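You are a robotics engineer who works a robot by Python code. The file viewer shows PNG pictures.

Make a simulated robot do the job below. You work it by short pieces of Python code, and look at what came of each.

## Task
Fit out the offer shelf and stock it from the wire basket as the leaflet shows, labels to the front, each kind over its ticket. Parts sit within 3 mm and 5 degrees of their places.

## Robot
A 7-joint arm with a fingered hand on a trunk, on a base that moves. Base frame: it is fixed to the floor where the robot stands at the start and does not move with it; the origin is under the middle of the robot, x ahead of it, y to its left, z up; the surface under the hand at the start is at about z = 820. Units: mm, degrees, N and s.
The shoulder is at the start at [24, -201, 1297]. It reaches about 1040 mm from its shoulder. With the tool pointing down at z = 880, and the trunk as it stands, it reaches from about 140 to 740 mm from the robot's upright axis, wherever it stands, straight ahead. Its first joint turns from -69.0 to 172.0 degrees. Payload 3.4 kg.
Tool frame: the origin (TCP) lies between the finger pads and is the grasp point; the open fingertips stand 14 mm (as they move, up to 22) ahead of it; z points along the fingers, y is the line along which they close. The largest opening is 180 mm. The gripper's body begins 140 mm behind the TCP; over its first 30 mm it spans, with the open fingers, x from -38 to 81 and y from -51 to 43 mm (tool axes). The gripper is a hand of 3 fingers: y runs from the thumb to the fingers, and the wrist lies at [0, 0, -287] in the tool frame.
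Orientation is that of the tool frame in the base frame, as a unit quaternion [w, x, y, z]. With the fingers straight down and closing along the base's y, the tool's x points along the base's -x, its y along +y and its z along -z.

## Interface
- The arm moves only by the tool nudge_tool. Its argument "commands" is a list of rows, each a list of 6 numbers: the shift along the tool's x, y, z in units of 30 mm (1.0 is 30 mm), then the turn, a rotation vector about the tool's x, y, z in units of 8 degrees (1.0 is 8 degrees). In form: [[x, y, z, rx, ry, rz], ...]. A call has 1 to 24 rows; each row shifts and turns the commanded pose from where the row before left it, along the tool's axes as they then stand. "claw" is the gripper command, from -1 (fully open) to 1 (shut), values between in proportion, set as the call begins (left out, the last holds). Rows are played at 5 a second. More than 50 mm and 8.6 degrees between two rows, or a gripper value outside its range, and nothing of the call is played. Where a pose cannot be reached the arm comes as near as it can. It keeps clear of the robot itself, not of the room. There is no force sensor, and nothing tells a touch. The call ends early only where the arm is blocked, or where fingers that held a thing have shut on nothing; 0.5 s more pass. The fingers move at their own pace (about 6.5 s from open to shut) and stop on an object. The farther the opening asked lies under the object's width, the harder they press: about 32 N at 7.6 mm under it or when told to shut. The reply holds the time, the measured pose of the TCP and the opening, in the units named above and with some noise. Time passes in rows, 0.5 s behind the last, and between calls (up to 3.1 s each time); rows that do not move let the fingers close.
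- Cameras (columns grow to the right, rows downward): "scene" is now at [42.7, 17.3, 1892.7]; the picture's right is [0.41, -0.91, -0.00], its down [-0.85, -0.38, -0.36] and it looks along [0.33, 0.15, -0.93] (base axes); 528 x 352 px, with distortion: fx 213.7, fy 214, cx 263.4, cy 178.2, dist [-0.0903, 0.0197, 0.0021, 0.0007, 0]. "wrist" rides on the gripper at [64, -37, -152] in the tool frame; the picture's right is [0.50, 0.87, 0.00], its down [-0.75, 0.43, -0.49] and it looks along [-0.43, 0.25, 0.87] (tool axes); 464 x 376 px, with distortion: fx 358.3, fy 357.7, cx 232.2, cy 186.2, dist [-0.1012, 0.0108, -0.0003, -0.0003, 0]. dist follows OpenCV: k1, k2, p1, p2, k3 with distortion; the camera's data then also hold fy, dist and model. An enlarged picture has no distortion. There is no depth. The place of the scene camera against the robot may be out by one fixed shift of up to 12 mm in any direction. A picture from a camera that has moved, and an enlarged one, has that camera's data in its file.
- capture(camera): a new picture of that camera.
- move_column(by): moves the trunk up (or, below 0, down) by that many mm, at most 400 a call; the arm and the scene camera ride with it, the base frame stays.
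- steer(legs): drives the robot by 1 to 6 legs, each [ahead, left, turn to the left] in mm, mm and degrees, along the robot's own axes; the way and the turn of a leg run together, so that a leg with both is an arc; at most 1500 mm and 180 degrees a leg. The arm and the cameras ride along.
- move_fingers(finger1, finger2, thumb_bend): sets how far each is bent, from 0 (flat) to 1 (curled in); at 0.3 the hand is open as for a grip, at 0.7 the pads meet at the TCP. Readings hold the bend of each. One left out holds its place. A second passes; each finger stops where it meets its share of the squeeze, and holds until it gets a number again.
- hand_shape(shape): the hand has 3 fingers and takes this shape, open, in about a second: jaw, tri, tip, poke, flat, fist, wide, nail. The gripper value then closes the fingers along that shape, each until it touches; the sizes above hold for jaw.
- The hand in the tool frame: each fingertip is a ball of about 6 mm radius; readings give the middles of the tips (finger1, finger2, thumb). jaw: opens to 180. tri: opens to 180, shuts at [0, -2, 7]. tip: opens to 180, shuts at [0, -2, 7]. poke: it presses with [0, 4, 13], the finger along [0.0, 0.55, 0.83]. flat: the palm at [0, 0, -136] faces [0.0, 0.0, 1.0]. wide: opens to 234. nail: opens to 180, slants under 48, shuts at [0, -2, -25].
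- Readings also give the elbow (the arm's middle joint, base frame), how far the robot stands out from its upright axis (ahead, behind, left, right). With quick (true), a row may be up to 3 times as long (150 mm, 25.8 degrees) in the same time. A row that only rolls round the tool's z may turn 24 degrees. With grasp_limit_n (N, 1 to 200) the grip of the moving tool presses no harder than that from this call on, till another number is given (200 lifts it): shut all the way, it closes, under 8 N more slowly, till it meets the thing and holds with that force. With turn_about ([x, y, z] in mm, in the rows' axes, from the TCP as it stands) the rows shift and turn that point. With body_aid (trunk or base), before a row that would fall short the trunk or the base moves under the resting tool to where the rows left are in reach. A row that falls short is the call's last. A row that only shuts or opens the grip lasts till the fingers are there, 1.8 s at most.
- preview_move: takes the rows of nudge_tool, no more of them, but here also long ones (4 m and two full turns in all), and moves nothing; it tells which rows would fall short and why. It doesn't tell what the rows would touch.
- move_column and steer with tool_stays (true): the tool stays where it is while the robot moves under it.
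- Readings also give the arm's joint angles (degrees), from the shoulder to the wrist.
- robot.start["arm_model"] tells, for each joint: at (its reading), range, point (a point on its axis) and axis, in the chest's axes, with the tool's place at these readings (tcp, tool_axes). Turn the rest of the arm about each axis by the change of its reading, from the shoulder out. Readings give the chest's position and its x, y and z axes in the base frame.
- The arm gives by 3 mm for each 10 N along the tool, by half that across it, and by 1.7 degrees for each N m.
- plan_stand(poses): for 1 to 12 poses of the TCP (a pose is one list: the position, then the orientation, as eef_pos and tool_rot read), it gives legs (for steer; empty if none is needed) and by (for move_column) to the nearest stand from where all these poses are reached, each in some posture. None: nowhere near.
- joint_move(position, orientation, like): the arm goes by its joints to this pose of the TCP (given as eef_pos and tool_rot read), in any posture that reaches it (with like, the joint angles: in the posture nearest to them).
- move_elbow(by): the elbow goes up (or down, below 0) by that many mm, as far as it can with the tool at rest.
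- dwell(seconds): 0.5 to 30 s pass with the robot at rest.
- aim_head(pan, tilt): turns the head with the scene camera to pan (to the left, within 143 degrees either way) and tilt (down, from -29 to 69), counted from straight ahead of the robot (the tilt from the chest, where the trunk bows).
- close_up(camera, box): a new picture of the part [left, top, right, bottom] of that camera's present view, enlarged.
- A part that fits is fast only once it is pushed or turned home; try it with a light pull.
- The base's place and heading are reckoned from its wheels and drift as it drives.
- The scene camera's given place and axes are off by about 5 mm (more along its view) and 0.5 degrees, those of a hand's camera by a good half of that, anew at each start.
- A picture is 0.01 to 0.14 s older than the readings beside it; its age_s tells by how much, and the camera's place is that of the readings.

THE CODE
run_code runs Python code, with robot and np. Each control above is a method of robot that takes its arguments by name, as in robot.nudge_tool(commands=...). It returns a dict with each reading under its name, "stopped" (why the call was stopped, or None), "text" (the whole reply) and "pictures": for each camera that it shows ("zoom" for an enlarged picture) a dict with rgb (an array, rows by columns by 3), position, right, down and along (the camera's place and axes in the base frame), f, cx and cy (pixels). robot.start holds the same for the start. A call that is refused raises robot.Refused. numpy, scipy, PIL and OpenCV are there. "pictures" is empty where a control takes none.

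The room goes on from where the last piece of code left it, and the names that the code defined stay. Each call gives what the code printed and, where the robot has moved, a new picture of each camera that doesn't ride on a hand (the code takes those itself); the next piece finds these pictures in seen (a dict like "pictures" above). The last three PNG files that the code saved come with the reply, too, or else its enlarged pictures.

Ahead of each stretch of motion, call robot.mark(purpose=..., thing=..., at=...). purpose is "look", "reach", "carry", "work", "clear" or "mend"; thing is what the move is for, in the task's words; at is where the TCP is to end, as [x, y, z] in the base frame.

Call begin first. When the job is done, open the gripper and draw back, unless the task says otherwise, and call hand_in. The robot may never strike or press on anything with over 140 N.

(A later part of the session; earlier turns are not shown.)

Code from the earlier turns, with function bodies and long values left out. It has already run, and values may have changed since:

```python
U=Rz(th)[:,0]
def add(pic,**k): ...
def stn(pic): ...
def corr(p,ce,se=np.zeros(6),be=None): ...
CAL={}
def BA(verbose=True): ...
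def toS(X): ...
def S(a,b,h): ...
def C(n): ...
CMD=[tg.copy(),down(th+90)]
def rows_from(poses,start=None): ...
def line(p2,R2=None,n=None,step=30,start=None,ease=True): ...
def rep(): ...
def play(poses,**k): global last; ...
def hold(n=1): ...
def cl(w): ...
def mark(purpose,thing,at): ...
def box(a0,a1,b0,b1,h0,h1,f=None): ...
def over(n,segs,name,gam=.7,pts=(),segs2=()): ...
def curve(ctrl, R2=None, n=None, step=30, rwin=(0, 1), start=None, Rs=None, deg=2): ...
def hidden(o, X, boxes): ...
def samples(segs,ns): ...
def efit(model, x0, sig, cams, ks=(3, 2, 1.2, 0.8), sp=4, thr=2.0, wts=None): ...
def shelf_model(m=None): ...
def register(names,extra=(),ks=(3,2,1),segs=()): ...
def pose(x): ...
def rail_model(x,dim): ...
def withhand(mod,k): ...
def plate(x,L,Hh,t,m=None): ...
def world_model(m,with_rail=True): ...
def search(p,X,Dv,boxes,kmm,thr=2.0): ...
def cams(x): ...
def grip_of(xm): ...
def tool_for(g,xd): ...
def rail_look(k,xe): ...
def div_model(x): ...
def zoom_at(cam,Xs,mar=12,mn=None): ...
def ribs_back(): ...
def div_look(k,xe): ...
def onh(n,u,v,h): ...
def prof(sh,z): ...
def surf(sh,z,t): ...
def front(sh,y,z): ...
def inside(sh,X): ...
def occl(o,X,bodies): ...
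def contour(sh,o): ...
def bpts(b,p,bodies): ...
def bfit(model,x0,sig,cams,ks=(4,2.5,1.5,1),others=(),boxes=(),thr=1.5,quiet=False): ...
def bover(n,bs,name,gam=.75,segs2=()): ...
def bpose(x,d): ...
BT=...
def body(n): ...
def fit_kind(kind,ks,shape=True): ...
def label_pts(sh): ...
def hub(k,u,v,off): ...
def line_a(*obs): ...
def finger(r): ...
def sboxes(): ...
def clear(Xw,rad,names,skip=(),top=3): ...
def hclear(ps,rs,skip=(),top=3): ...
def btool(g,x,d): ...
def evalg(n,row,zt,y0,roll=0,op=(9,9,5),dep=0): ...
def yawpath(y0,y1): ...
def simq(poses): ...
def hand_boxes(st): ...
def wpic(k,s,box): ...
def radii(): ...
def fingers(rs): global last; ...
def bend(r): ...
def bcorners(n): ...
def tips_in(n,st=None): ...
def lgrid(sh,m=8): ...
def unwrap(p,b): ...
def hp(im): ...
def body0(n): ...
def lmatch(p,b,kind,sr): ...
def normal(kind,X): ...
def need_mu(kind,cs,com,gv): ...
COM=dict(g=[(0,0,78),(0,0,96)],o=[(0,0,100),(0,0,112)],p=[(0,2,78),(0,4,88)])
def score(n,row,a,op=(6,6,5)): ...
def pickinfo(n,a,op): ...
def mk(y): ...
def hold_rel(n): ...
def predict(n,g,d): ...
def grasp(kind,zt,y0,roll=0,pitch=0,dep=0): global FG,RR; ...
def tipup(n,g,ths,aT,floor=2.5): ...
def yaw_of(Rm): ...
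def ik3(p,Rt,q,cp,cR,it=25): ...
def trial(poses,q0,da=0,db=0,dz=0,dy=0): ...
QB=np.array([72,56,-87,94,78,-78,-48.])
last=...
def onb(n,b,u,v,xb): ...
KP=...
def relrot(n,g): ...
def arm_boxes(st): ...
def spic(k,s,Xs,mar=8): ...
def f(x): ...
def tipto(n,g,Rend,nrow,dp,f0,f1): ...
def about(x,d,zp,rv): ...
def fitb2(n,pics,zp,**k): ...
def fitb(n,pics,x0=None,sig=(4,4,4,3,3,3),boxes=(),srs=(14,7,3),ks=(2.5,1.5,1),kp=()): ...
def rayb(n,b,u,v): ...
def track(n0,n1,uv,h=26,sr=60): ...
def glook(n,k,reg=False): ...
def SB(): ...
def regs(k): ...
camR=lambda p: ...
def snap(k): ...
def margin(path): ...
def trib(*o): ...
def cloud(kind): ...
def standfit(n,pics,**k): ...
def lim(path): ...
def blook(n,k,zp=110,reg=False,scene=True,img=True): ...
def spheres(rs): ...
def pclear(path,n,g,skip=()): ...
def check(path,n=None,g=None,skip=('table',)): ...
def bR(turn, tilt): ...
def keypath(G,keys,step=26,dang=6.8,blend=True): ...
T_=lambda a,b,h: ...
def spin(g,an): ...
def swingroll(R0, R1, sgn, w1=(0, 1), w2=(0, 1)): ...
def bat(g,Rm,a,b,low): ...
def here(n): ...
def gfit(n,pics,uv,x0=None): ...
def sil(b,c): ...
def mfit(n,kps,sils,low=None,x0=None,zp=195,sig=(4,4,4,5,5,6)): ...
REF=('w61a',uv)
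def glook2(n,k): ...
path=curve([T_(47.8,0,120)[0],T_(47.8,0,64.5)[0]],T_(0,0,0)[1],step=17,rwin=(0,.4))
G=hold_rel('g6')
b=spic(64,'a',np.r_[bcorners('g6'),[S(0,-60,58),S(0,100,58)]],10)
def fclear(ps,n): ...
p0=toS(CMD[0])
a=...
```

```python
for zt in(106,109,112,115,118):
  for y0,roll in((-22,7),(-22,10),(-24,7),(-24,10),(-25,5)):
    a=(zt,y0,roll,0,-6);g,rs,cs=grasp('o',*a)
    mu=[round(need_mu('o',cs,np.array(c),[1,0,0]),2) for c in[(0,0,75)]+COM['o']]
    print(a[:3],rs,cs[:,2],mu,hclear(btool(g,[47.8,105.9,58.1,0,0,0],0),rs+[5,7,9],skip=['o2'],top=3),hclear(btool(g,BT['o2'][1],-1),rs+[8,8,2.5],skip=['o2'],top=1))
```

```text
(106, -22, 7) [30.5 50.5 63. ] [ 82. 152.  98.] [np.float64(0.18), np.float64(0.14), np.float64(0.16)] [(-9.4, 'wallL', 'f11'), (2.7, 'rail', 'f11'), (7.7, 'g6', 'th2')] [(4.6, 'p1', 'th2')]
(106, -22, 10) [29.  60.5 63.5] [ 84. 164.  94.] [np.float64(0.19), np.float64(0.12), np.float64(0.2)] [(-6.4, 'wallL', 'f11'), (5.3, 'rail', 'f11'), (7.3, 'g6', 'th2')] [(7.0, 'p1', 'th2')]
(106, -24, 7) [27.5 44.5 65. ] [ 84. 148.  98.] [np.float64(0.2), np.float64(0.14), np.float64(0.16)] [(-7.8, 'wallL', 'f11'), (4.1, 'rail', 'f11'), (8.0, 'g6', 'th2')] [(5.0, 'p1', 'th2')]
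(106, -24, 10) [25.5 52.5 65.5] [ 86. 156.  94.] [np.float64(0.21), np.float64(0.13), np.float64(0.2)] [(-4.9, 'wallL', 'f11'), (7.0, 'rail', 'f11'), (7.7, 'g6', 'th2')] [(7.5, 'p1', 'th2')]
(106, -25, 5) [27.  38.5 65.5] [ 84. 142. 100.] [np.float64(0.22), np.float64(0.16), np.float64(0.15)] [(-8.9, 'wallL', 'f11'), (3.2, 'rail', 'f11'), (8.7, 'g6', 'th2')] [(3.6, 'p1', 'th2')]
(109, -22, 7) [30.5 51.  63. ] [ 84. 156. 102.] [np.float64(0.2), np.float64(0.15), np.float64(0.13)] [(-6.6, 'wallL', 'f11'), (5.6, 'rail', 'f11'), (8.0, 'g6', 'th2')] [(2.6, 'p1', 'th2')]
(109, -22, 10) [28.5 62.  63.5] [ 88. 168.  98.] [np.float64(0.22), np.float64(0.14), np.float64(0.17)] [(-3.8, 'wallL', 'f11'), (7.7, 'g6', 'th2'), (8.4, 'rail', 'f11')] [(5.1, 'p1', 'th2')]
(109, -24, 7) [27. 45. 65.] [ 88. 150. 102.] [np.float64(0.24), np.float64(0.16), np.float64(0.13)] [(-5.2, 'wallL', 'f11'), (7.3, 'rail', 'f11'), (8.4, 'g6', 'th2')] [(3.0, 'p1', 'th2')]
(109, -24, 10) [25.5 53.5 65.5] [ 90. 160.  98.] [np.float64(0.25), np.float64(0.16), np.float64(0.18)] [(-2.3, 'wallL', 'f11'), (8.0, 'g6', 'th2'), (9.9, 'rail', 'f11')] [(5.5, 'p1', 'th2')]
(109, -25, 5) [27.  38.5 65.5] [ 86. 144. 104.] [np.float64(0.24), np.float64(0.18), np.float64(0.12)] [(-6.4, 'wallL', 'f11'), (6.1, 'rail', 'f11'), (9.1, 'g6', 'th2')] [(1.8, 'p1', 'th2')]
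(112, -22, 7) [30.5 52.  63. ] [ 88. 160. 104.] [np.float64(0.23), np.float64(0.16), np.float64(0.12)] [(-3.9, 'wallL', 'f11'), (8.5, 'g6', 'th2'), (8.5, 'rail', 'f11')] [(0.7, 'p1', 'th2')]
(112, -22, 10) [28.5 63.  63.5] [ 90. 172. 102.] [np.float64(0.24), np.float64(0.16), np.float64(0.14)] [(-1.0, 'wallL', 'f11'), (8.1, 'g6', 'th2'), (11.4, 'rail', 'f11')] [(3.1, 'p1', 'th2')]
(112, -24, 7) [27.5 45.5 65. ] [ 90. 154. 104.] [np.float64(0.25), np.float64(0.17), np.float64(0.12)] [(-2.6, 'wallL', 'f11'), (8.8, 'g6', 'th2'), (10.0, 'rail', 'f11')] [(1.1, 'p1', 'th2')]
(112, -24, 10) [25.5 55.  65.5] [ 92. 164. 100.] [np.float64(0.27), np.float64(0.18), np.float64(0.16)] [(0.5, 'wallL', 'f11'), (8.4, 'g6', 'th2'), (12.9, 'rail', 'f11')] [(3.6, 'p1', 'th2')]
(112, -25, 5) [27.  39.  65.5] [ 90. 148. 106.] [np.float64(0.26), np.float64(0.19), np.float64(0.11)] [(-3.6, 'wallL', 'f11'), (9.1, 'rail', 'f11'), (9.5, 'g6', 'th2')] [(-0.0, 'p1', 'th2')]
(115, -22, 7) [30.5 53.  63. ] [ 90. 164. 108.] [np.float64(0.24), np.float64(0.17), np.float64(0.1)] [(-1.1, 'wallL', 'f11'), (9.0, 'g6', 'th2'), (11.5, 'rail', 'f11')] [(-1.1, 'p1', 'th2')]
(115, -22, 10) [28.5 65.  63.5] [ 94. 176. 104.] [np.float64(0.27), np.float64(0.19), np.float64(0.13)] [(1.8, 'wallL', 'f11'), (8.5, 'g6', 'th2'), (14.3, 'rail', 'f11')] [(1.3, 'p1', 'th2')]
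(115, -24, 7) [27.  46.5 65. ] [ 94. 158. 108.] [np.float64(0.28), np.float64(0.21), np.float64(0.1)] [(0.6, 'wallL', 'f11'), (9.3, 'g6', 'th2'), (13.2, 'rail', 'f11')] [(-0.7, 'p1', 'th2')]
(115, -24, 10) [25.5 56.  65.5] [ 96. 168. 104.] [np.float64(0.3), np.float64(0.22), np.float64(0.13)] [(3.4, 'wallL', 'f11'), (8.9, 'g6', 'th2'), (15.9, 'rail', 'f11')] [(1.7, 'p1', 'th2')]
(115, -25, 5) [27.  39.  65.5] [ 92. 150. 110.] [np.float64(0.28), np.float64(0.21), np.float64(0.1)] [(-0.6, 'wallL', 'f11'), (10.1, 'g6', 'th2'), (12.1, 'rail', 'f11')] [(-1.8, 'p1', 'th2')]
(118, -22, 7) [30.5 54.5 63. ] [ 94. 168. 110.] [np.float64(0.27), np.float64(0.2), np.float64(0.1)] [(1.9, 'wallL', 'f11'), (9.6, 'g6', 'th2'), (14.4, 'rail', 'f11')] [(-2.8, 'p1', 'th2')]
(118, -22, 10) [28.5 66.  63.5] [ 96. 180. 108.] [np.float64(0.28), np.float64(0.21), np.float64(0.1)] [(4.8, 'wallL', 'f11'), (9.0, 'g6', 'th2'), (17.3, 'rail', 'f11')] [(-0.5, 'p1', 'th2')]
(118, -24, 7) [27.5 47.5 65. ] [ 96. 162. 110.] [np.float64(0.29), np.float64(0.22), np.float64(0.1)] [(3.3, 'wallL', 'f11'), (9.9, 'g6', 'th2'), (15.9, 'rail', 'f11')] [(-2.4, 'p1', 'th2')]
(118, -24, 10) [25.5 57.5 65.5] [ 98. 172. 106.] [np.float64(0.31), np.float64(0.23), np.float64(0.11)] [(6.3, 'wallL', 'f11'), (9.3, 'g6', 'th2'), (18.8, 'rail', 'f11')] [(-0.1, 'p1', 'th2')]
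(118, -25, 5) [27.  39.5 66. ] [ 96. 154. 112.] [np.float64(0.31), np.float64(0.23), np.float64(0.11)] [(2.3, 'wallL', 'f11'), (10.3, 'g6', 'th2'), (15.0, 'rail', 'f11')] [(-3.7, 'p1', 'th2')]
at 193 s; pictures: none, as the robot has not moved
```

```python
GO2=(116,-22.5,10,0,-6);g,rs,pk=pickinfo('o2',GO2,np.array([8,10,2.5]));pre=(pk[0]+[0,0,58],pk[1])
A=[(S(*(p0+d)),CMD[1].copy()) for d in([0,6,-2],[-5,9.5,-3],[-16,12,-3],[-36,18,-3])]
B=curve([S(-25,70,248),S(-30,300,215),S(-45,560,175),pre[0]+[0,0,55],pre[0]],Rs=swingroll(CMD[1],pre[1],-1,w1=(0,.75)),step=36,rwin=(0.0,.96),start=A[-1])
path=A+B
print(check(path))
for ps,q in list(zip(path,simq(path)))[::2]:print(toS(ps[0]).round(0),hclear(ps,None,top=1),q[:8])
print(robot.preview_move(commands=rows_from(path[1::2]+[pk]))['text'])
```

```text
[28.  63.5 64. ] [[(3.2, 'o2', 'f12'), (15.6, 'table', 'f12')], [(0.4, 'o2', 'f22'), (15.6, 'table', 'f22')], [(0.5, 'o2', 'th2'), (1.0, 'p1', 'th2')]]
swing 89.0 roll -191
rows 38 lim (np.float64(23.8), np.float64(8.1)) preview True joints (np.float64(0.0), array([92., 33., 45.,  6., 93., 17., 11.])) (-0.8, 'g6', 'f22')
True
[ 44.  20. 251.] [(-0.8, 'g6', 'f22')] [ 30.  76. -86. 101. -56. -69.  60.   0.]
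[ 28.  26. 250.] [(6.2, 'g6', 'f22')] [ 29.  76. -86. 103. -57. -71.  60.   0.]
[ -3.  47. 249.] [(35.0, 'g6', 'th2')] [ 26.  78. -87. 109. -56. -75.  55.   0.]
[-16.  81. 245.] [(55.9, 'g6', 'th2')] [ 26.  77. -88. 116. -52. -76.  41.   0.]
[-23. 117. 241.] [(78.9, 'wallL', 'f12')] [ 26.  76. -88. 122. -46. -77.  25.   0.]
[-26. 153. 236.] [(74.7, 'wallL', 'f12')] [ 28.  73. -88. 127. -37. -80.   7.   0.]
[-28. 190. 231.] [(80.1, 'wallL', 'f12')] [ 31.  69. -88. 132. -27. -83. -12.   0.]
[-29. 226. 226.] [(96.0, 'wallL', 'f12')] [ 35.  65. -87. 136. -16. -88. -30.   0.]
[-30. 262. 220.] [(117.4, 'wallL', 'f12')] [ 41.  60. -87. 138.  -3. -92. -46.   0.]
[-31. 298. 215.] [(140.8, 'wallL', 'f12')] [ 47.  55. -87. 138.  12. -96. -60.   0.]
[-33. 334. 210.] [(160.4, 'rimR', 'f12')] [ 53.  50. -86. 137.  26. -98. -73.   0.]
[-34. 370. 204.] [(159.7, 'rimB', 'th2')] [ 59.  45. -86. 133.  40. -97. -85.   0.]
[-36. 406. 199.] [(148.3, 'rimB', 'th2')] [ 63.  41. -86. 128.  53. -95. -99.   0.]
[-38. 442. 193.] [(139.6, 'rimB', 'th2')] [  67.   36.  -86.  122.   64.  -93. -113.    0.]
[-41. 480. 187.] [(135.3, 'rimB', 'th2')] [  69.   31.  -87.  116.   70.  -91. -126.    0.]
[-44. 522. 179.] [(135.2, 'rimB', 'th2')] [  71.   26.  -90.  113.   71.  -89. -136.    0.]
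[-48. 564. 169.] [(108.4, 'o2', 'th2')] [  72.   20.  -93.  109.   71.  -87. -146.    0.]
[-56. 605. 151.] [(87.8, 'o2', 'th2')] [  72.   14.  -96.  105.   70.  -85. -154.    0.]
[-60. 622. 110.] [(47.1, 'o2', 'f22')] [  70.   11. -100.  100.   68.  -80. -160.    0.]
every row is in reach
fingertips at the last pose, as now bent (base frame): [[585.0, 327.0, 847.0], [532.0, 344.0, 849.0], [560.0, 400.0, 846.0]]
at 193 s; pictures: scene
```

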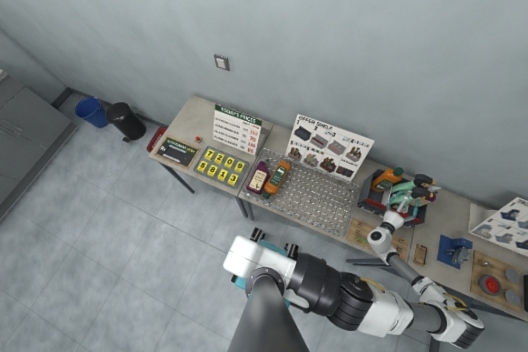

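```python
mark('reach','orange bathroom cleaner',pk[0])
if play(path[:14]) and play(path[14:]):
    fingers(rs+[9,11,1.8])
snap(65);a=wpic(65,'a',[0,0,463,375]);b=spic(65,'a',np.r_[bcorners('o2'),bcorners('p1')],10);c=spic(65,'b',np.r_[bcorners('o4'),bcorners('g6'),bcorners('p5'),[S(0,0,58),S(0,160,58)]],10);regs(65)
xo=fitb('o2',[a,b],sig=(3,3,.5,.5,.5,2));xp=fitb('p1',[a,b],sig=(3,3,.5,.5,.5,2));bover(a,[body('o2'),body('p1')],'a.png')
for n in('g6','g3','p5'):x=standfit(n,[c])
bover(c,[body(n) for n in('o4','g3','g6','p5')],'b.png')
```

```text
t 196.9 stopped None pos [ 625.2  -56.2 1049.4] S [-27.62 206.97 228.15] err [ 0.49 -0.73 -0.07] rot err [ 0.26 -0.02  0.1 ] w 60.6 bend [0.54, 0.63, 0.53] tips [[36.7, 21.1, 6.2], [-18.5, 11.1, 7.0], [0.0, -44.5, 7.5]] q [36.0, 67.4, -91.3, 134.6, -22.1, -85.6, -19.7]
t 202.2 stopped None pos [550.4 355.3 913.1] S [-62.33 623.77  91.85] err [-2.08  0.31  1.45] rot err [-0.11  0.01 -0.04] w 60.6 bend [0.54, 0.63, 0.53] tips [[36.7, 21.1, 6.2], [-18.5, 11.1, 7.0], [0.0, -44.5, 7.5]] q [66.1, 10.4, -98.5, 99.0, 64.5, -82.1, -161.3]
t 203.1 stopped None pos [550.4 355.  913.3] S [-62.35 623.47  92.05] err [-2.08  0.01  1.65] rot err [-0.11  0.01 -0.04] w 76.9 bend [0.56, 0.4, 0.44] tips [[32.8, 19.0, 6.6], [-63.5, 36.2, 6.7], [0.1, -66.7, 6.4]] q [66.1, 10.5, -98.5, 99.1, 64.5, -82.1, -161.2]
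   radii [37.91 73.09 66.7 ] asked [37.  74.5 65.8]
  n [187] med px 0.93 x [-0.07  0.13  0.18  0.01  0.   -0.03] sd [0.92 0.87 0.86 0.05 0.05 0.07]
  o2 ['w65a', 's65a'] lab [108, 56] edge [223, 108] inl 0.87 x [ 58.72 633.61  24.81  -0.02   0.11  -6.6 ] sd [0.12 0.15 0.5  0.23 0.14 0.06] []
  p1 ['w65a', 's65a'] lab [58, 105] edge [68, 194] inl 0.89 x [-180.84  739.56   25.36   -1.3    -0.04   -0.39] sd [0.11 0.18 0.3  0.27 0.27 0.12] []
  g6 ['s65b'] lab [22] edge [179] inl 0.88 x [44.81  0.18 58.1   0.   -0.01  1.25] sd [0.16 0.16 0.05 0.03 0.03 0.42] []
  g6 ['s65b'] lab [23] edge [178] inl 0.89 x [44.81  0.19 58.1   0.   -0.01  1.26] sd [0.16 0.16 0.05 0.03 0.03 0.42] []
  g3 ['s65b'] lab [17] edge [131] inl 0.94 x [114.25  -0.76  58.1    0.    -0.01  -0.92] sd [0.19 0.2  0.05 0.03 0.03 0.65] []
  g3 ['s65b'] lab [17] edge [131] inl 0.9 x [114.25  -0.76  58.1    0.    -0.01  -0.94] sd [0.19 0.2  0.05 0.03 0.03 0.65] []
  p5 ['s65b'] lab [72] edge [184] inl 0.83 x [ 115.96 -106.11   58.1     0.01   -0.01    0.7 ] sd [0.13 0.16 0.05 0.03 0.03 0.3 ] []
  p5 ['s65b'] lab [72] edge [184] inl 0.83 x [ 115.96 -106.1    58.1     0.01   -0.01    0.71] sd [0.13 0.16 0.05 0.03 0.03 0.3 ] []
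at 203 s; pictures: scene, a.png, b.png
```

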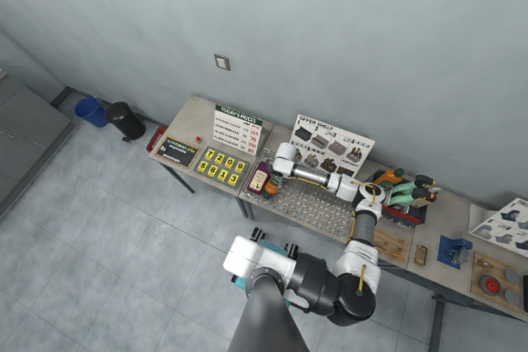

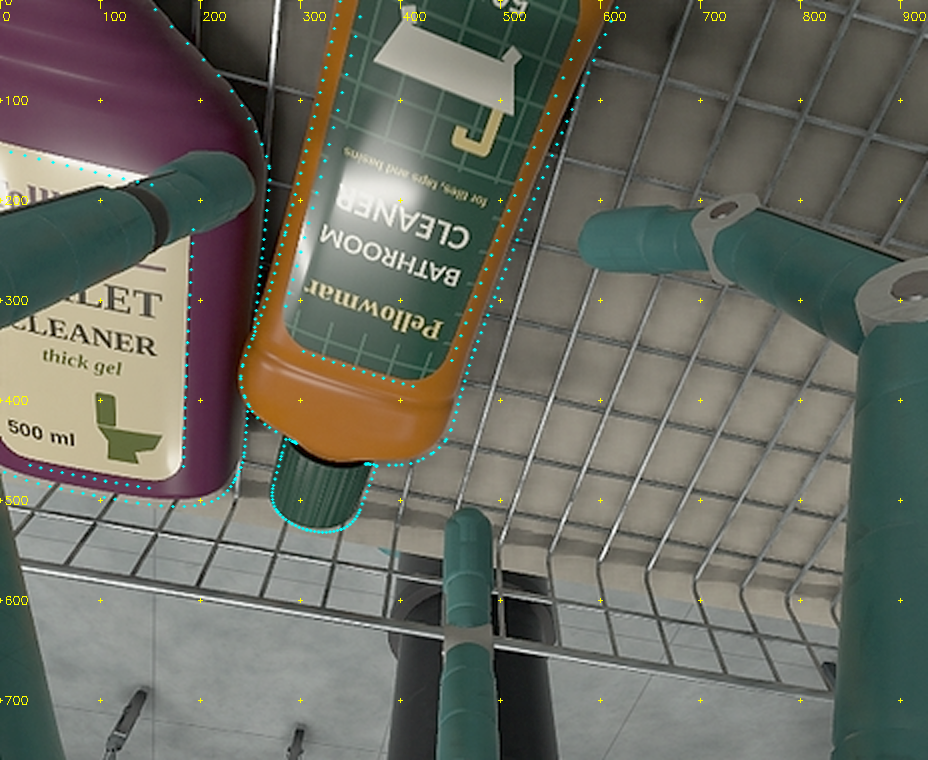

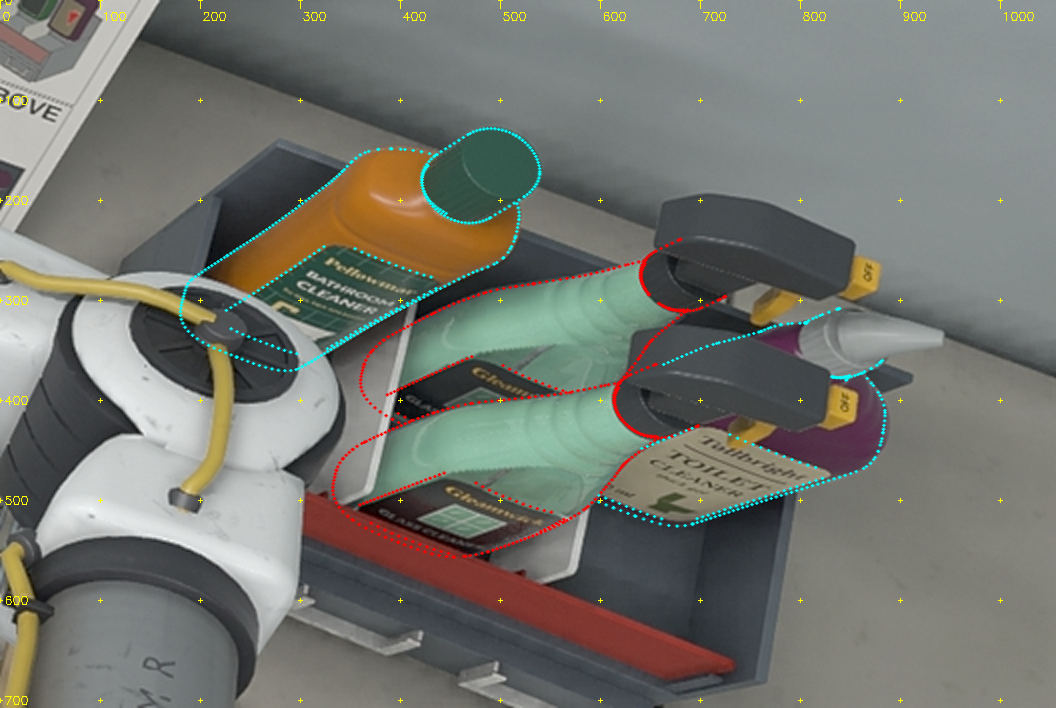

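```python
BT['g6'][1]=np.array([44.7,-.2,58.1,0,0,.8]);BT['o2'][1]=np.array([58.7,633.5,25.2,0,0,-6.6]);BT['p1'][1]=np.array([-181,739.5,26,-1,0,-.35])
pk=btool(g,BT['o2'][1],-1);pk=(pk[0]+[1.5,-.3,-1],pk[1])
path=line(*pk,n=5);print([hclear(p,None,top=2) for p in path])
play(path)
if np.linalg.norm(np.array(last['eef_pos'])-CMD[0])<4.5:
    fingers(rs-[4,4,14])
blook('o2',66,scene=False);x=fitb('p1',['w66a'],sig=(3,3,.5,.5,.5,2))
```

```text
[[(25.8, 'o2', 'th2'), (26.7, 'p1', 'th2')], [(14.5, 'o2', 'th2'), (16.1, 'p1', 'th2')], [(4.3, 'o2', 'th2'), (7.2, 'p1', 'th2')], [(0.5, 'o2', 'th2'), (3.0, 'p1', 'th2')], [(0.1, 'o2', 'f22'), (1.5, 'p1', 'th2')]]
t 204.6 stopped None pos [555.  355.6 852.4] S [-57.72 623.62  31.15] err [-0.02 -0.42  0.95] rot err [-0.11  0.01 -0.19] w 76.9 bend [0.56, 0.4, 0.44] tips [[32.8, 19.0, 6.6], [-64.3, 37.1, 6.9], [0.1, -66.7, 6.4]] q [61.9, 8.6, -101.6, 91.6, 60.9, -76.8, -164.1]
t 205.7 stopped None pos [554.9 353.8 852.1] S [-57.99 621.84  30.85] err [-0.12 -2.22  0.65] rot err [-0.24 -0.09 -0.08] w 62.9 bend [0.61, 0.47, 0.48] tips [[19.7, 19.8, 8.1], [-50.7, 28.8, 8.2], [0.6, -54.4, 6.9]] q [61.9, 8.6, -101.7, 91.6, 60.9, -76.8, -164.1]
   radii [27.93 58.31 54.4 ] asked [24.  59.5 50. ]
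  o2 ['w66a'] lab [120] edge [130] inl 0.99 x [ 52.31 615.45  26.29   0.03  -0.25 -12.41] sd [0.11 0.11 0.41 0.2  0.18 0.05] []
  o2 ['w66a'] lab [120] edge [130] inl 0.99 x [ 52.3  615.44  26.28   0.02  -0.24 -12.41] sd [0.11 0.11 0.41 0.19 0.18 0.05] []
tips in bottle [[3.0, 38.7, 90.9], [2.9, 42.4, 161.8], [2.1, -36.7, 104.4]] dist [3.28 4.84 1.15]
  p1 ['w66a'] lab [2] edge [21] inl 0.92 x [-180.93  740.96   25.86   -0.78    0.27   -0.46] sd [0.61 0.85 0.48 0.44 0.44 0.46] []
at 206 s; pictures: scene, a.png
```

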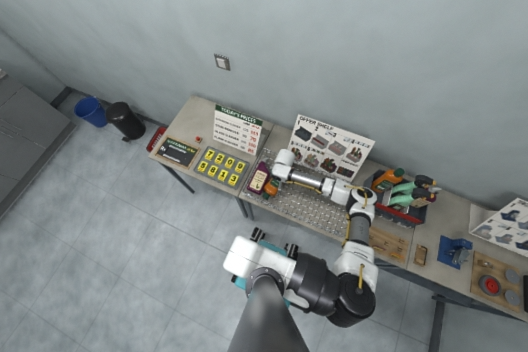

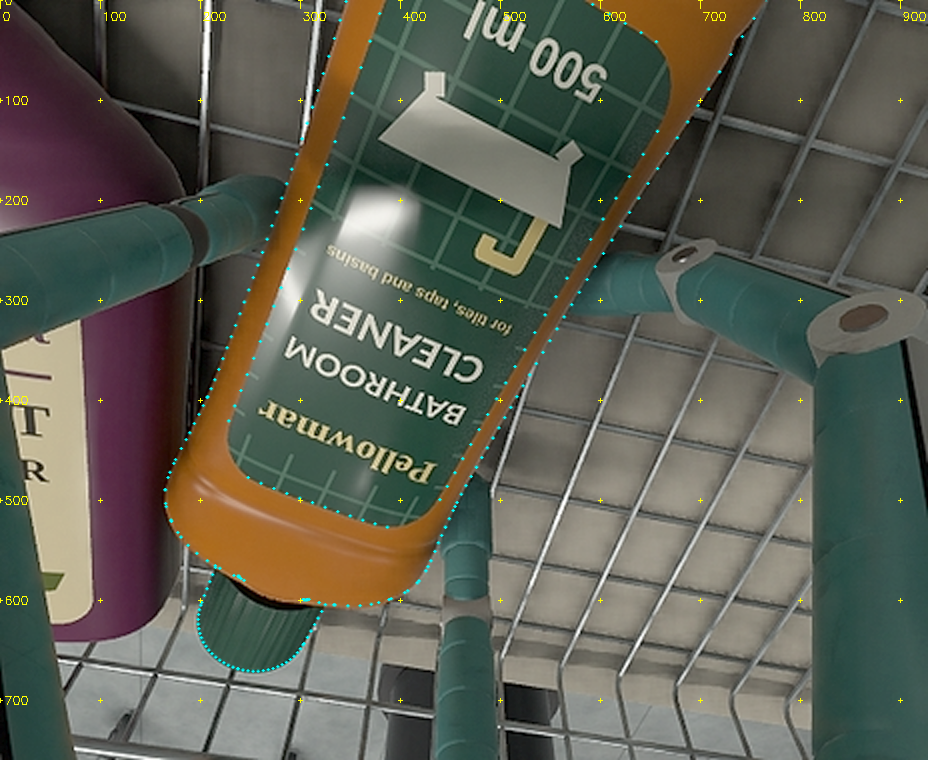

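```python
G=hold_rel('o2');print(G[0],hclear(btool(G,[47.8,105.9,58.1,0,0,0],0),None,skip=['o2'],top=4))
print(CAL['m'])
ps=btool(G,[47.8,105.9,57,0,0,0],0);X,Rr,N=spheres(None);print(toS(X[:36:3]@ps[1].T+ps[0]).round(0))
over('s63r',shelf_model()[0],'a.png');over('w58a',shelf_model()[0],'b.png');over('w54a',shelf_model()[0],'c.png')
```

```text
[ -4.39  15.24 109.22] [(-2.0, 'wallL', 'f11'), (10.7, 'rail', 'f11'), (12.5, 'g6', 'th2'), (20.3, 'divL', 'th1')]
{'x': np.float64(672.6844795139829), 'y': np.float64(-259.531692038966), 'z': np.float64(821.2506362302381), 'yaw': np.float64(5.542880637292973), 'W': np.float64(325.90454864232265), 'D': np.float64(158.90378038511182), 'hf': np.float64(58.084695016179424), 'hw': np.float64(117.82541298251209), 'hb': np.float64(188.91790308335425), 'bd': np.float64(13.520949336543849), 'hbar': np.float64(41.26849991100883), 'pitch': np.float64(105.69076297278659), 'hh': np.float64(32.89241431728558), 'ha': np.float64(21.986599719792025), 'h0': np.float64(12.20615586552529), 'ta0': np.float64(-214.79985183868772), 'ta1': np.float64(-85.90314622296438), 'tb': np.float64(164.6130470271536), 'th': np.float64(5.915873671613711), 'da': np.float64(-149.99255256202196), 'db': np.float64(82.945706053728), 'dh': np.float64(81.4030164695006), 'dL': np.float64(141.26643018601027), 'dH': np.float64(74.01873423685785), 'dt': np.float64(3.7684569888713497), 'ka': np.float64(-194.99053097617306), 'kb': np.float64(99.85908792037723), 'kh': np.float64(56.76186916709584), 'kL': np.float64(57.69222775821104), 'kH': np.float64(49.223418737634354), 'kt': np.float64(3.6352382554906244), 'ra': np.float64(-105.12087318445815), 'rb': np.float64(0.04590668827624346), 'rh': np.float64(54.60139434309894), 'rL': np.float64(311.9366674003084), 'rH': np.float64(47.565614718619706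), 'rt': np.float64(3.6203283551724526)}
[[-102.  135.  145.]
 [ -82.  141.  137.]
 [ -63.  148.  130.]
 [ -43.  154.  123.]
 [ -30.  158.  118.]
 [ -17.  157.  121.]
 [  -3.  156.  124.]
 [  10.  154.  127.]
 [  19.  154.  128.]
 [  28.  151.  134.]
 [  36.  148.  139.]
 [  45.  144.  144.]]
at 206 s; pictures: a.png, b.png, c.png
```

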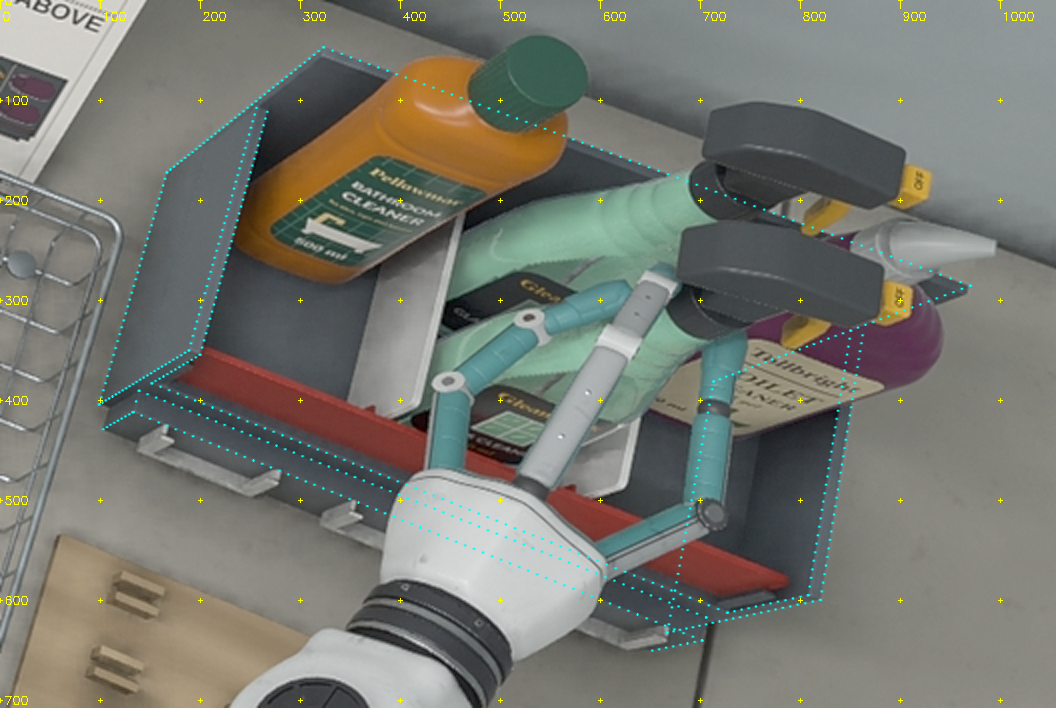

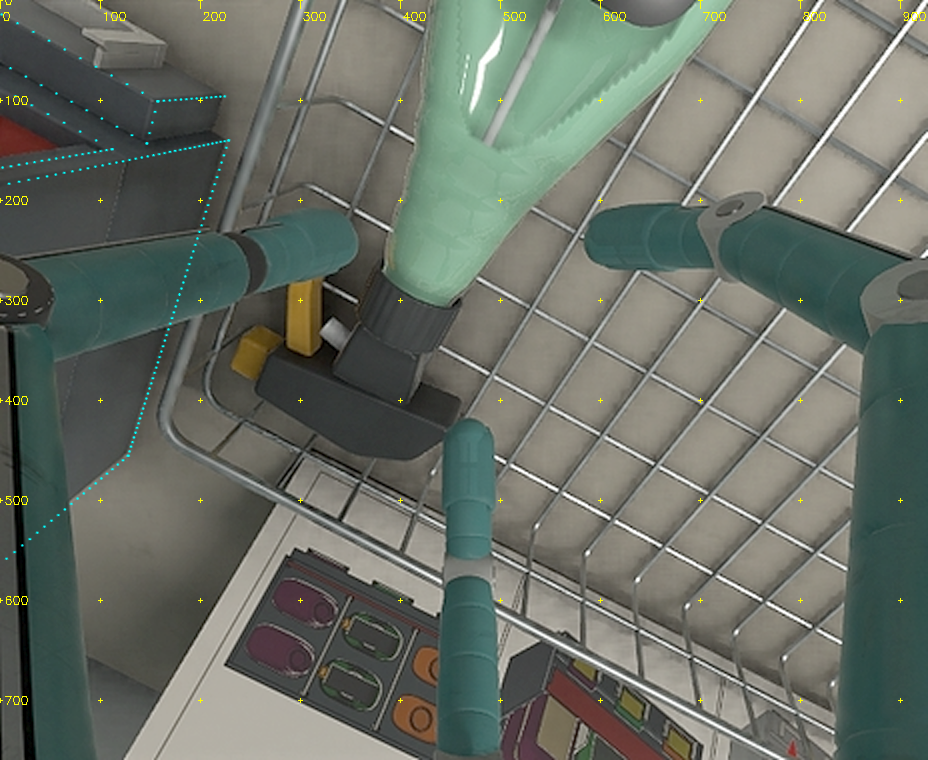

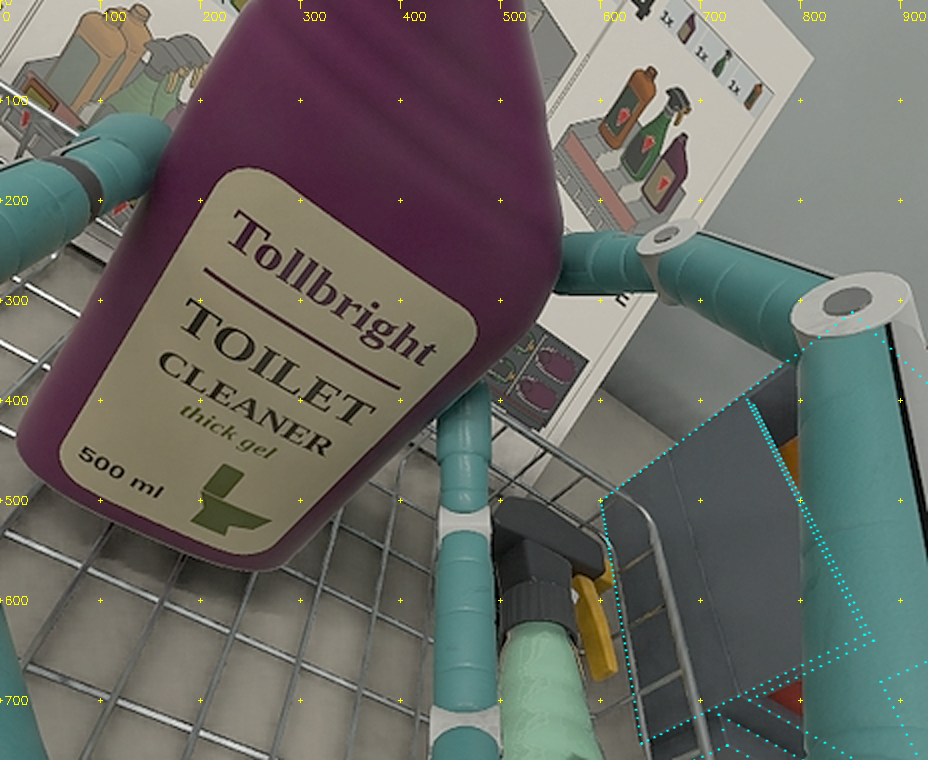

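```python
KIND='o';ZC=115;h0=here('o2');print(h0)
path=keypath(G,[h0,(150,1,-62,590,5),(100,6,-62,500,4),(48,24,-55,415,3),(5,50,-35,345,3.5)],step=24,dang=7.1)
print(simq(path)[::3])
if check(path,'o2',G) and len(path)<=24:
    mark('carry','orange bathroom cleaner',btool(G,[47.8,105.9,58,0,0,0],0)[0])
    play(path);predict('o2',G,0);blook('o2',67);relrot('o2',G)
```

```text
(np.float64(167.58668161769742), np.float64(-0.23986655467361226), np.float64(-60.00763178341531), np.float64(640.1657361626804), np.float64(1.5653801902581108))
[[  62.   11. -102.   94.   61.  -76. -161.    0.  487.   -6. 1241.]
 [  61.   18. -100.   99.   60.  -77. -146.    0.  482.  -51. 1240.]
 [  58.   24.  -97.  104.   59.  -77. -128.    0.  468.  -95. 1234.]
 [  55.   32.  -92.  109.   57.  -75. -108.    0.  444. -142. 1227.]
 [  49.   41.  -87.  116.   52.  -70.  -88.    0.  404. -199. 1223.]
 [  39.   50.  -81.  122.   40.  -62.  -66.    0.  348. -252. 1221.]
 [  26.   55.  -74.  126.   18.  -56.  -42.    0.  291. -280. 1211.]
 [  12.   54.  -67.  125.   -7.  -56.  -20.    0.  242. -280. 1186.]
 [   4.   49.  -63.  122.  -26.  -60.   -6.    0.  209. -261. 1155.]]
rows 25 lim (np.float64(15.0), np.float64(8.4)) preview True joints (np.float64(0.0), array([ 70.,  34.,  45.,  18., 103.,  38.,  11.])) ((9.9, 'p1'), (15.1, 'table', 'f12'))
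at 206 s; pictures: scene
```

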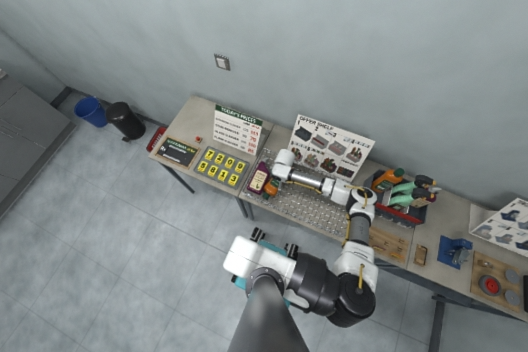

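```python
path=keypath(G,[h0,(150,1,-62,590,5),(100,6,-62,500,4),(50,24,-55,415,3),(11,48,-32,345,3.5)],step=24,dang=7.1)
if check(path,'o2',G) and len(path)<=24:
    mark('carry','orange bathroom cleaner',btool(G,[47.8,105.9,58,0,0,0],0)[0])
    play(path);predict('o2',G,0);blook('o2',67);relrot('o2',G)
```

```text
rows 24 lim (np.float64(15.0), np.float64(8.4)) preview True joints (np.float64(0.0), array([ 71.,  34.,  45.,  18., 103.,  38.,  11.])) ((10.0, 'p1'), (15.1, 'table', 'f12'))
t 211.1 stopped None pos [595.6  90.1 919.8] S [-42.95 355.44  98.55] err [-0.74 -3.24 -0.48] rot err [0.42 0.28 0.16] w 62.9 bend [0.61, 0.47, 0.48] tips [[19.5, 19.0, 8.8], [-51.6, 27.4, 6.0], [-0.3, -55.5, 6.9]] q [2.3, 50.4, -58.3, 123.0, -18.9, -54.4, -15.2]
  predicted [-107.54  330.32   14.93   -4.03   41.87   10.5 ]
  o2 ['w67a', 's67a'] lab [112, 68] edge [128, 141] inl 0.71 x [-106.82  326.06   13.52   -2.73   41.72   11.15] sd [0.41 0.19 0.23 0.13 0.21 0.26] []
  o2 ['w67a', 's67a'] lab [112, 68] edge [128, 143] inl 0.71 x [-106.79  326.08   13.5    -2.72   41.7    11.14] sd [0.41 0.19 0.23 0.13 0.21 0.26] []
tips in bottle [[3.6, 38.6, 90.3], [1.1, 42.7, 161.8], [1.1, -36.9, 105.5]] dist [3.03 5.05 1.32]
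  turned in hand (bottle axes x back,y left,z up) [ 0.95 -0.3   1.03] TCP in bottle [ -4.34  21.45 110.01] lowest 2.0
at 211 s; pictures: scene, a.png, b.png
```

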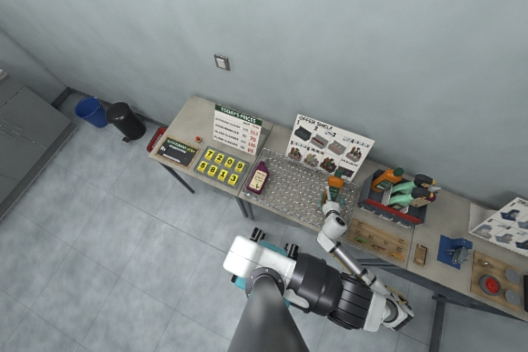

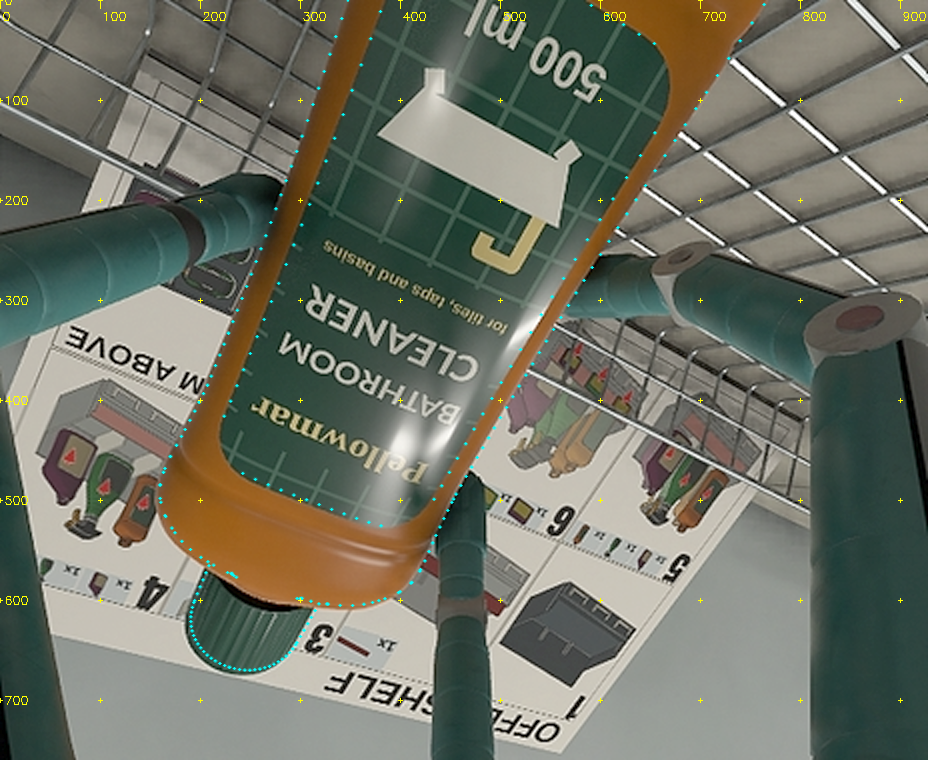

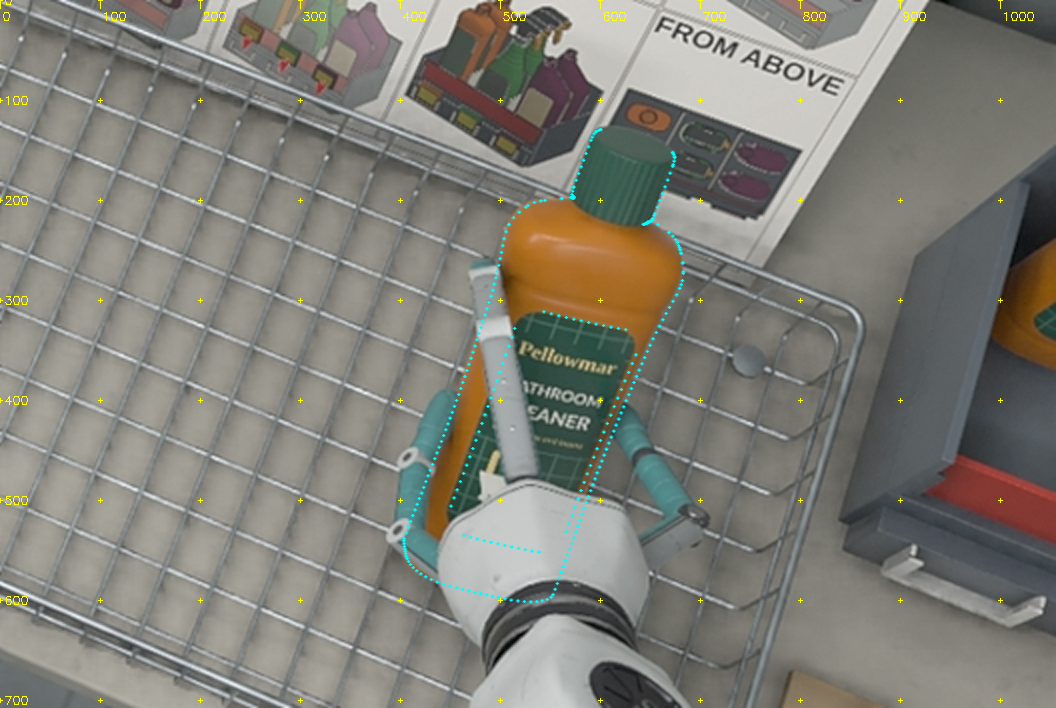

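```python
G=hold_rel('o2');G=(G[0]+[0,-2.5,0],G[1]);predict('o2',G,0)
path=keypath(G,[here('o2'),(7,66,-15,322,45),(2,86,10,250,132),(0,90,35,160,147),(0,90,47.5,108,139)],step=26,dang=6.5)
q=simq(path);print(np.c_[q[:,:8],toS(q[:,8:]).round(0)][::2])
if check(path,'o2',G) and len(path)<=24:
    play(path);predict('o2',G,0);blook('o2',68,reg=True);relrot('o2',G)
```

```text
predicted [-107.27  328.54   13.56   -2.72   41.7    11.14]
[[  -0.   50.  -57.  121.  -26.  -52.  -12.    0. -481.   37.  336.]
 [  -6.   48.  -51.  119.  -43.  -48.   -2.    0. -506.   42.  331.]
 [ -10.   48.  -45.  116.  -59.  -45.   11.    0. -523.   40.  334.]
 [ -12.   51.  -40.  114.  -72.  -45.   24.    0. -528.   28.  346.]
 [ -13.   55.  -35.  111.  -78.  -45.   35.    0. -524.    8.  370.]
 [ -13.   60.  -33.  107.  -81.  -44.   45.    0. -518.  -11.  396.]
 [ -13.   64.  -31.  103.  -83.  -43.   54.    0. -512.  -26.  420.]]
rows 14 lim (np.float64(29.3), np.float64(6.2)) preview True joints (np.float64(0.0), array([ 53.,  71.,  90.,  23.,  79.,  63., 114.])) ((19.9, 'o4'), (38.7, 'o4', 'th2'))
t 215.2 stopped None pos [ 704.3 -129.8 1069.5] S [ 44.   126.07 248.25] err [ 0.92 -0.79 -0.76] rot err [0.09 0.06 0.22] w 62.8 bend [0.61, 0.47, 0.48] tips [[19.5, 19.0, 8.8], [-50.5, 25.4, 6.2], [-0.3, -55.5, 6.9]] q [-11.6, 65.6, -32.8, 101.4, -84.1, -43.8, 56.9]
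  predicted [ 47.5 108.  139.   -0.    0.    0. ]
  n [420] med px 0.5 x [-0.18  0.67  0.41 -0.02 -0.   -0.02] sd [0.85 0.79 0.7  0.04 0.04 0.04]
  o2 ['w68a', 's68a'] lab [121, 74] edge [120, 247] inl 0.72 x [ 48.01 107.47 139.71  -0.26  -0.13   0.02] sd [0.24 0.13 0.08 0.06 0.1  0.25] []
  o2 ['w68a', 's68a'] lab [121, 74] edge [120, 248] inl 0.72 x [ 48.02 107.47 139.72  -0.26  -0.13   0.01] sd [0.24 0.13 0.08 0.06 0.1  0.25] []
tips in bottle [[5.2, 38.2, 90.3], [2.9, 40.2, 160.6], [2.4, -37.4, 105.4]] dist [2.64 2.89 1.78]
  turned in hand (bottle axes x back,y left,z up) [-0.26 -0.13  0.01] TCP in bottle [ -4.61  18.98 109.4 ] lowest 139.6
at 215 s; pictures: scene, a.png, b.png
```

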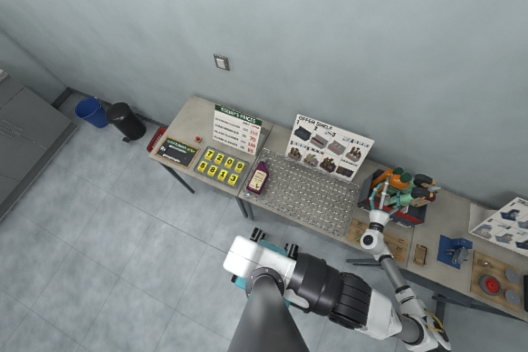

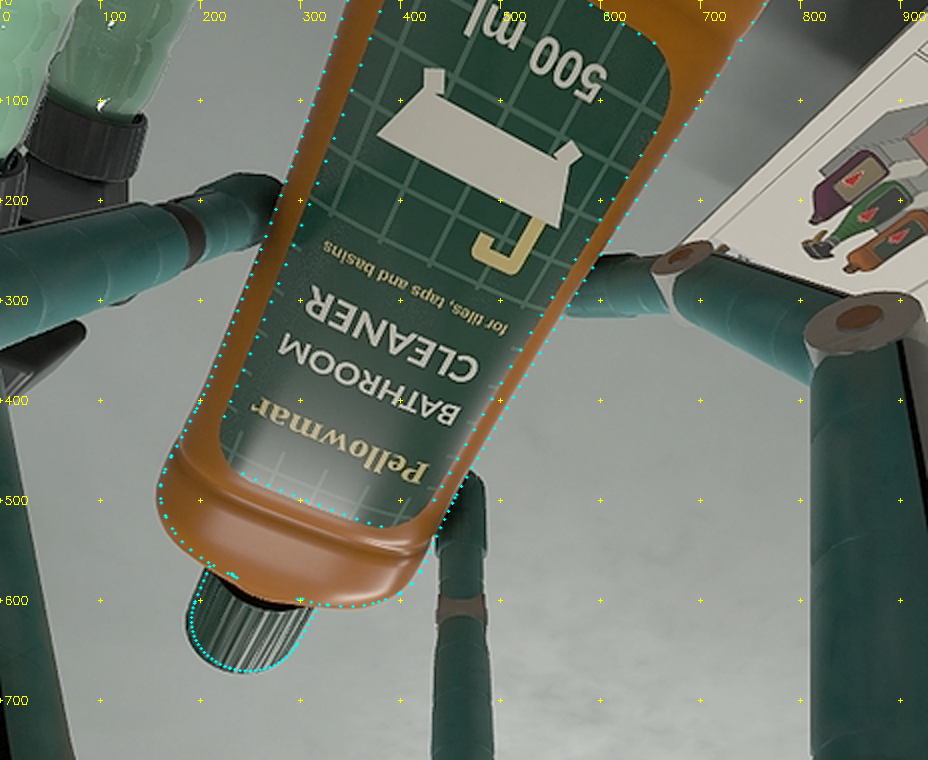

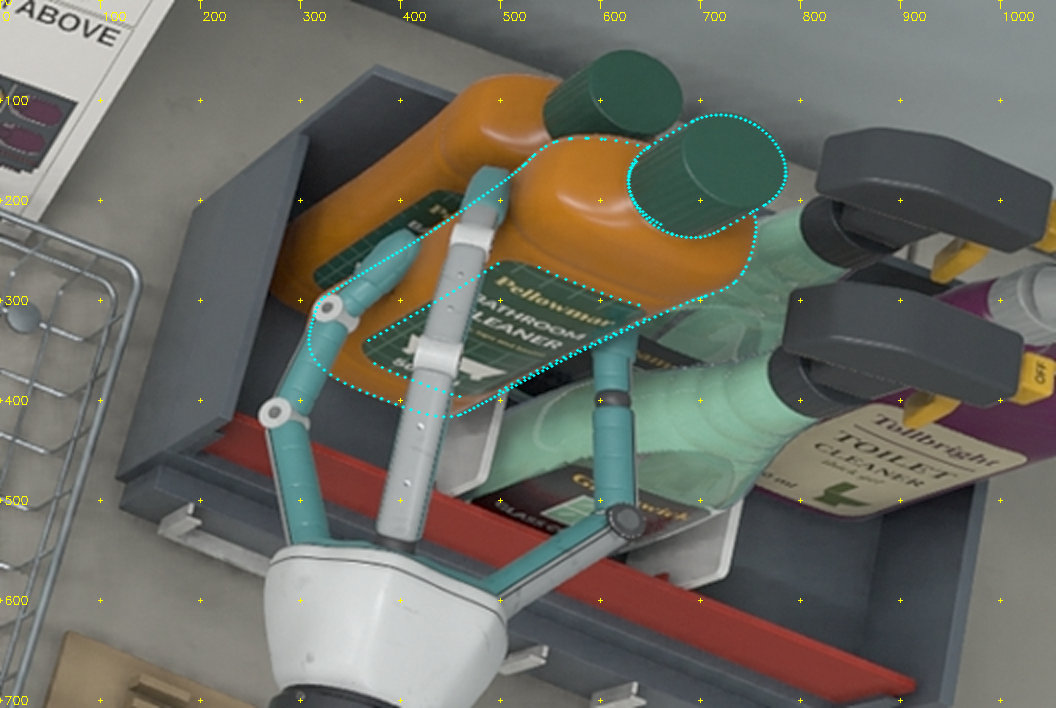

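```python
G=hold_rel('o2');print(hclear(T_(47,105,56.5),None,skip=['o2'],top=3))
path=curve([T_(47,105.5,115)[0],T_(47,105,62.5)[0]],T_(0,0,0)[1],step=17,rwin=(0,.5))
if check(path,'o2',G):
    play(path);predict('o2',G,0);blook('o2',69,reg=True);relrot('o2',G)
    c=spic(69,'c',[S(-40,190,90),S(70,120,150),S(-40,120,150),S(70,190,90)],2);over(c,[],'c.png')
```

```text
[(-3.1, 'wallL', 'f11'), (9.5, 'rail', 'f11'), (15.8, 'g6', 'th2')]
rows 5 lim (np.float64(19.1), np.float64(0.2)) preview True joints (np.float64(0.0), array([ 56.,  81., 109.,  46.,  68.,  71., 104.])) ((4.4, 'base'), (2.4, 'wallL', 'f11'))
t 216.6 stopped None pos [ 700.9 -131.1  992. ] S [ 40.49 125.11 170.75] err [-2.    0.94 -1.15] rot err [ 0.16 -0.07  0.07] w 62.8 bend [0.61, 0.47, 0.48] tips [[19.5, 19.0, 8.8], [-50.5, 25.4, 6.2], [-0.3, -55.5, 6.9]] q [-7.5, 58.1, -37.4, 88.8, -96.2, -44.4, 66.8]
  predicted [ 47.  105.   62.5   0.   -0.   -0. ]
  n [437] med px 0.5 x [-0.07  0.71  0.37 -0.01 -0.01 -0.04] sd [0.85 0.82 0.7  0.04 0.04 0.04]
  o2 ['w69a', 's69a'] lab [119, 73] edge [118, 239] inl 0.86 x [ 45.39 106.92  61.53   0.28  -0.05  -0.48] sd [0.27 0.15 0.09 0.06 0.11 0.24] []
  o2 ['w69a', 's69a'] lab [119, 73] edge [118, 239] inl 0.86 x [ 45.37 106.93  61.52   0.29  -0.04  -0.48] sd [0.28 0.15 0.09 0.06 0.11 0.24] []
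tips in bottle [[4.0, 38.7, 90.8], [1.5, 41.0, 161.0], [1.5, -36.8, 106.2]] dist [3.23 3.56 1.19]
  turned in hand (bottle axes x back,y left,z up) [ 0.29 -0.04 -0.48] TCP in bottle [ -3.05  17.58 110.29] lowest 61.4
at 217 s; pictures: scene, a.png, b.png, c.png
```

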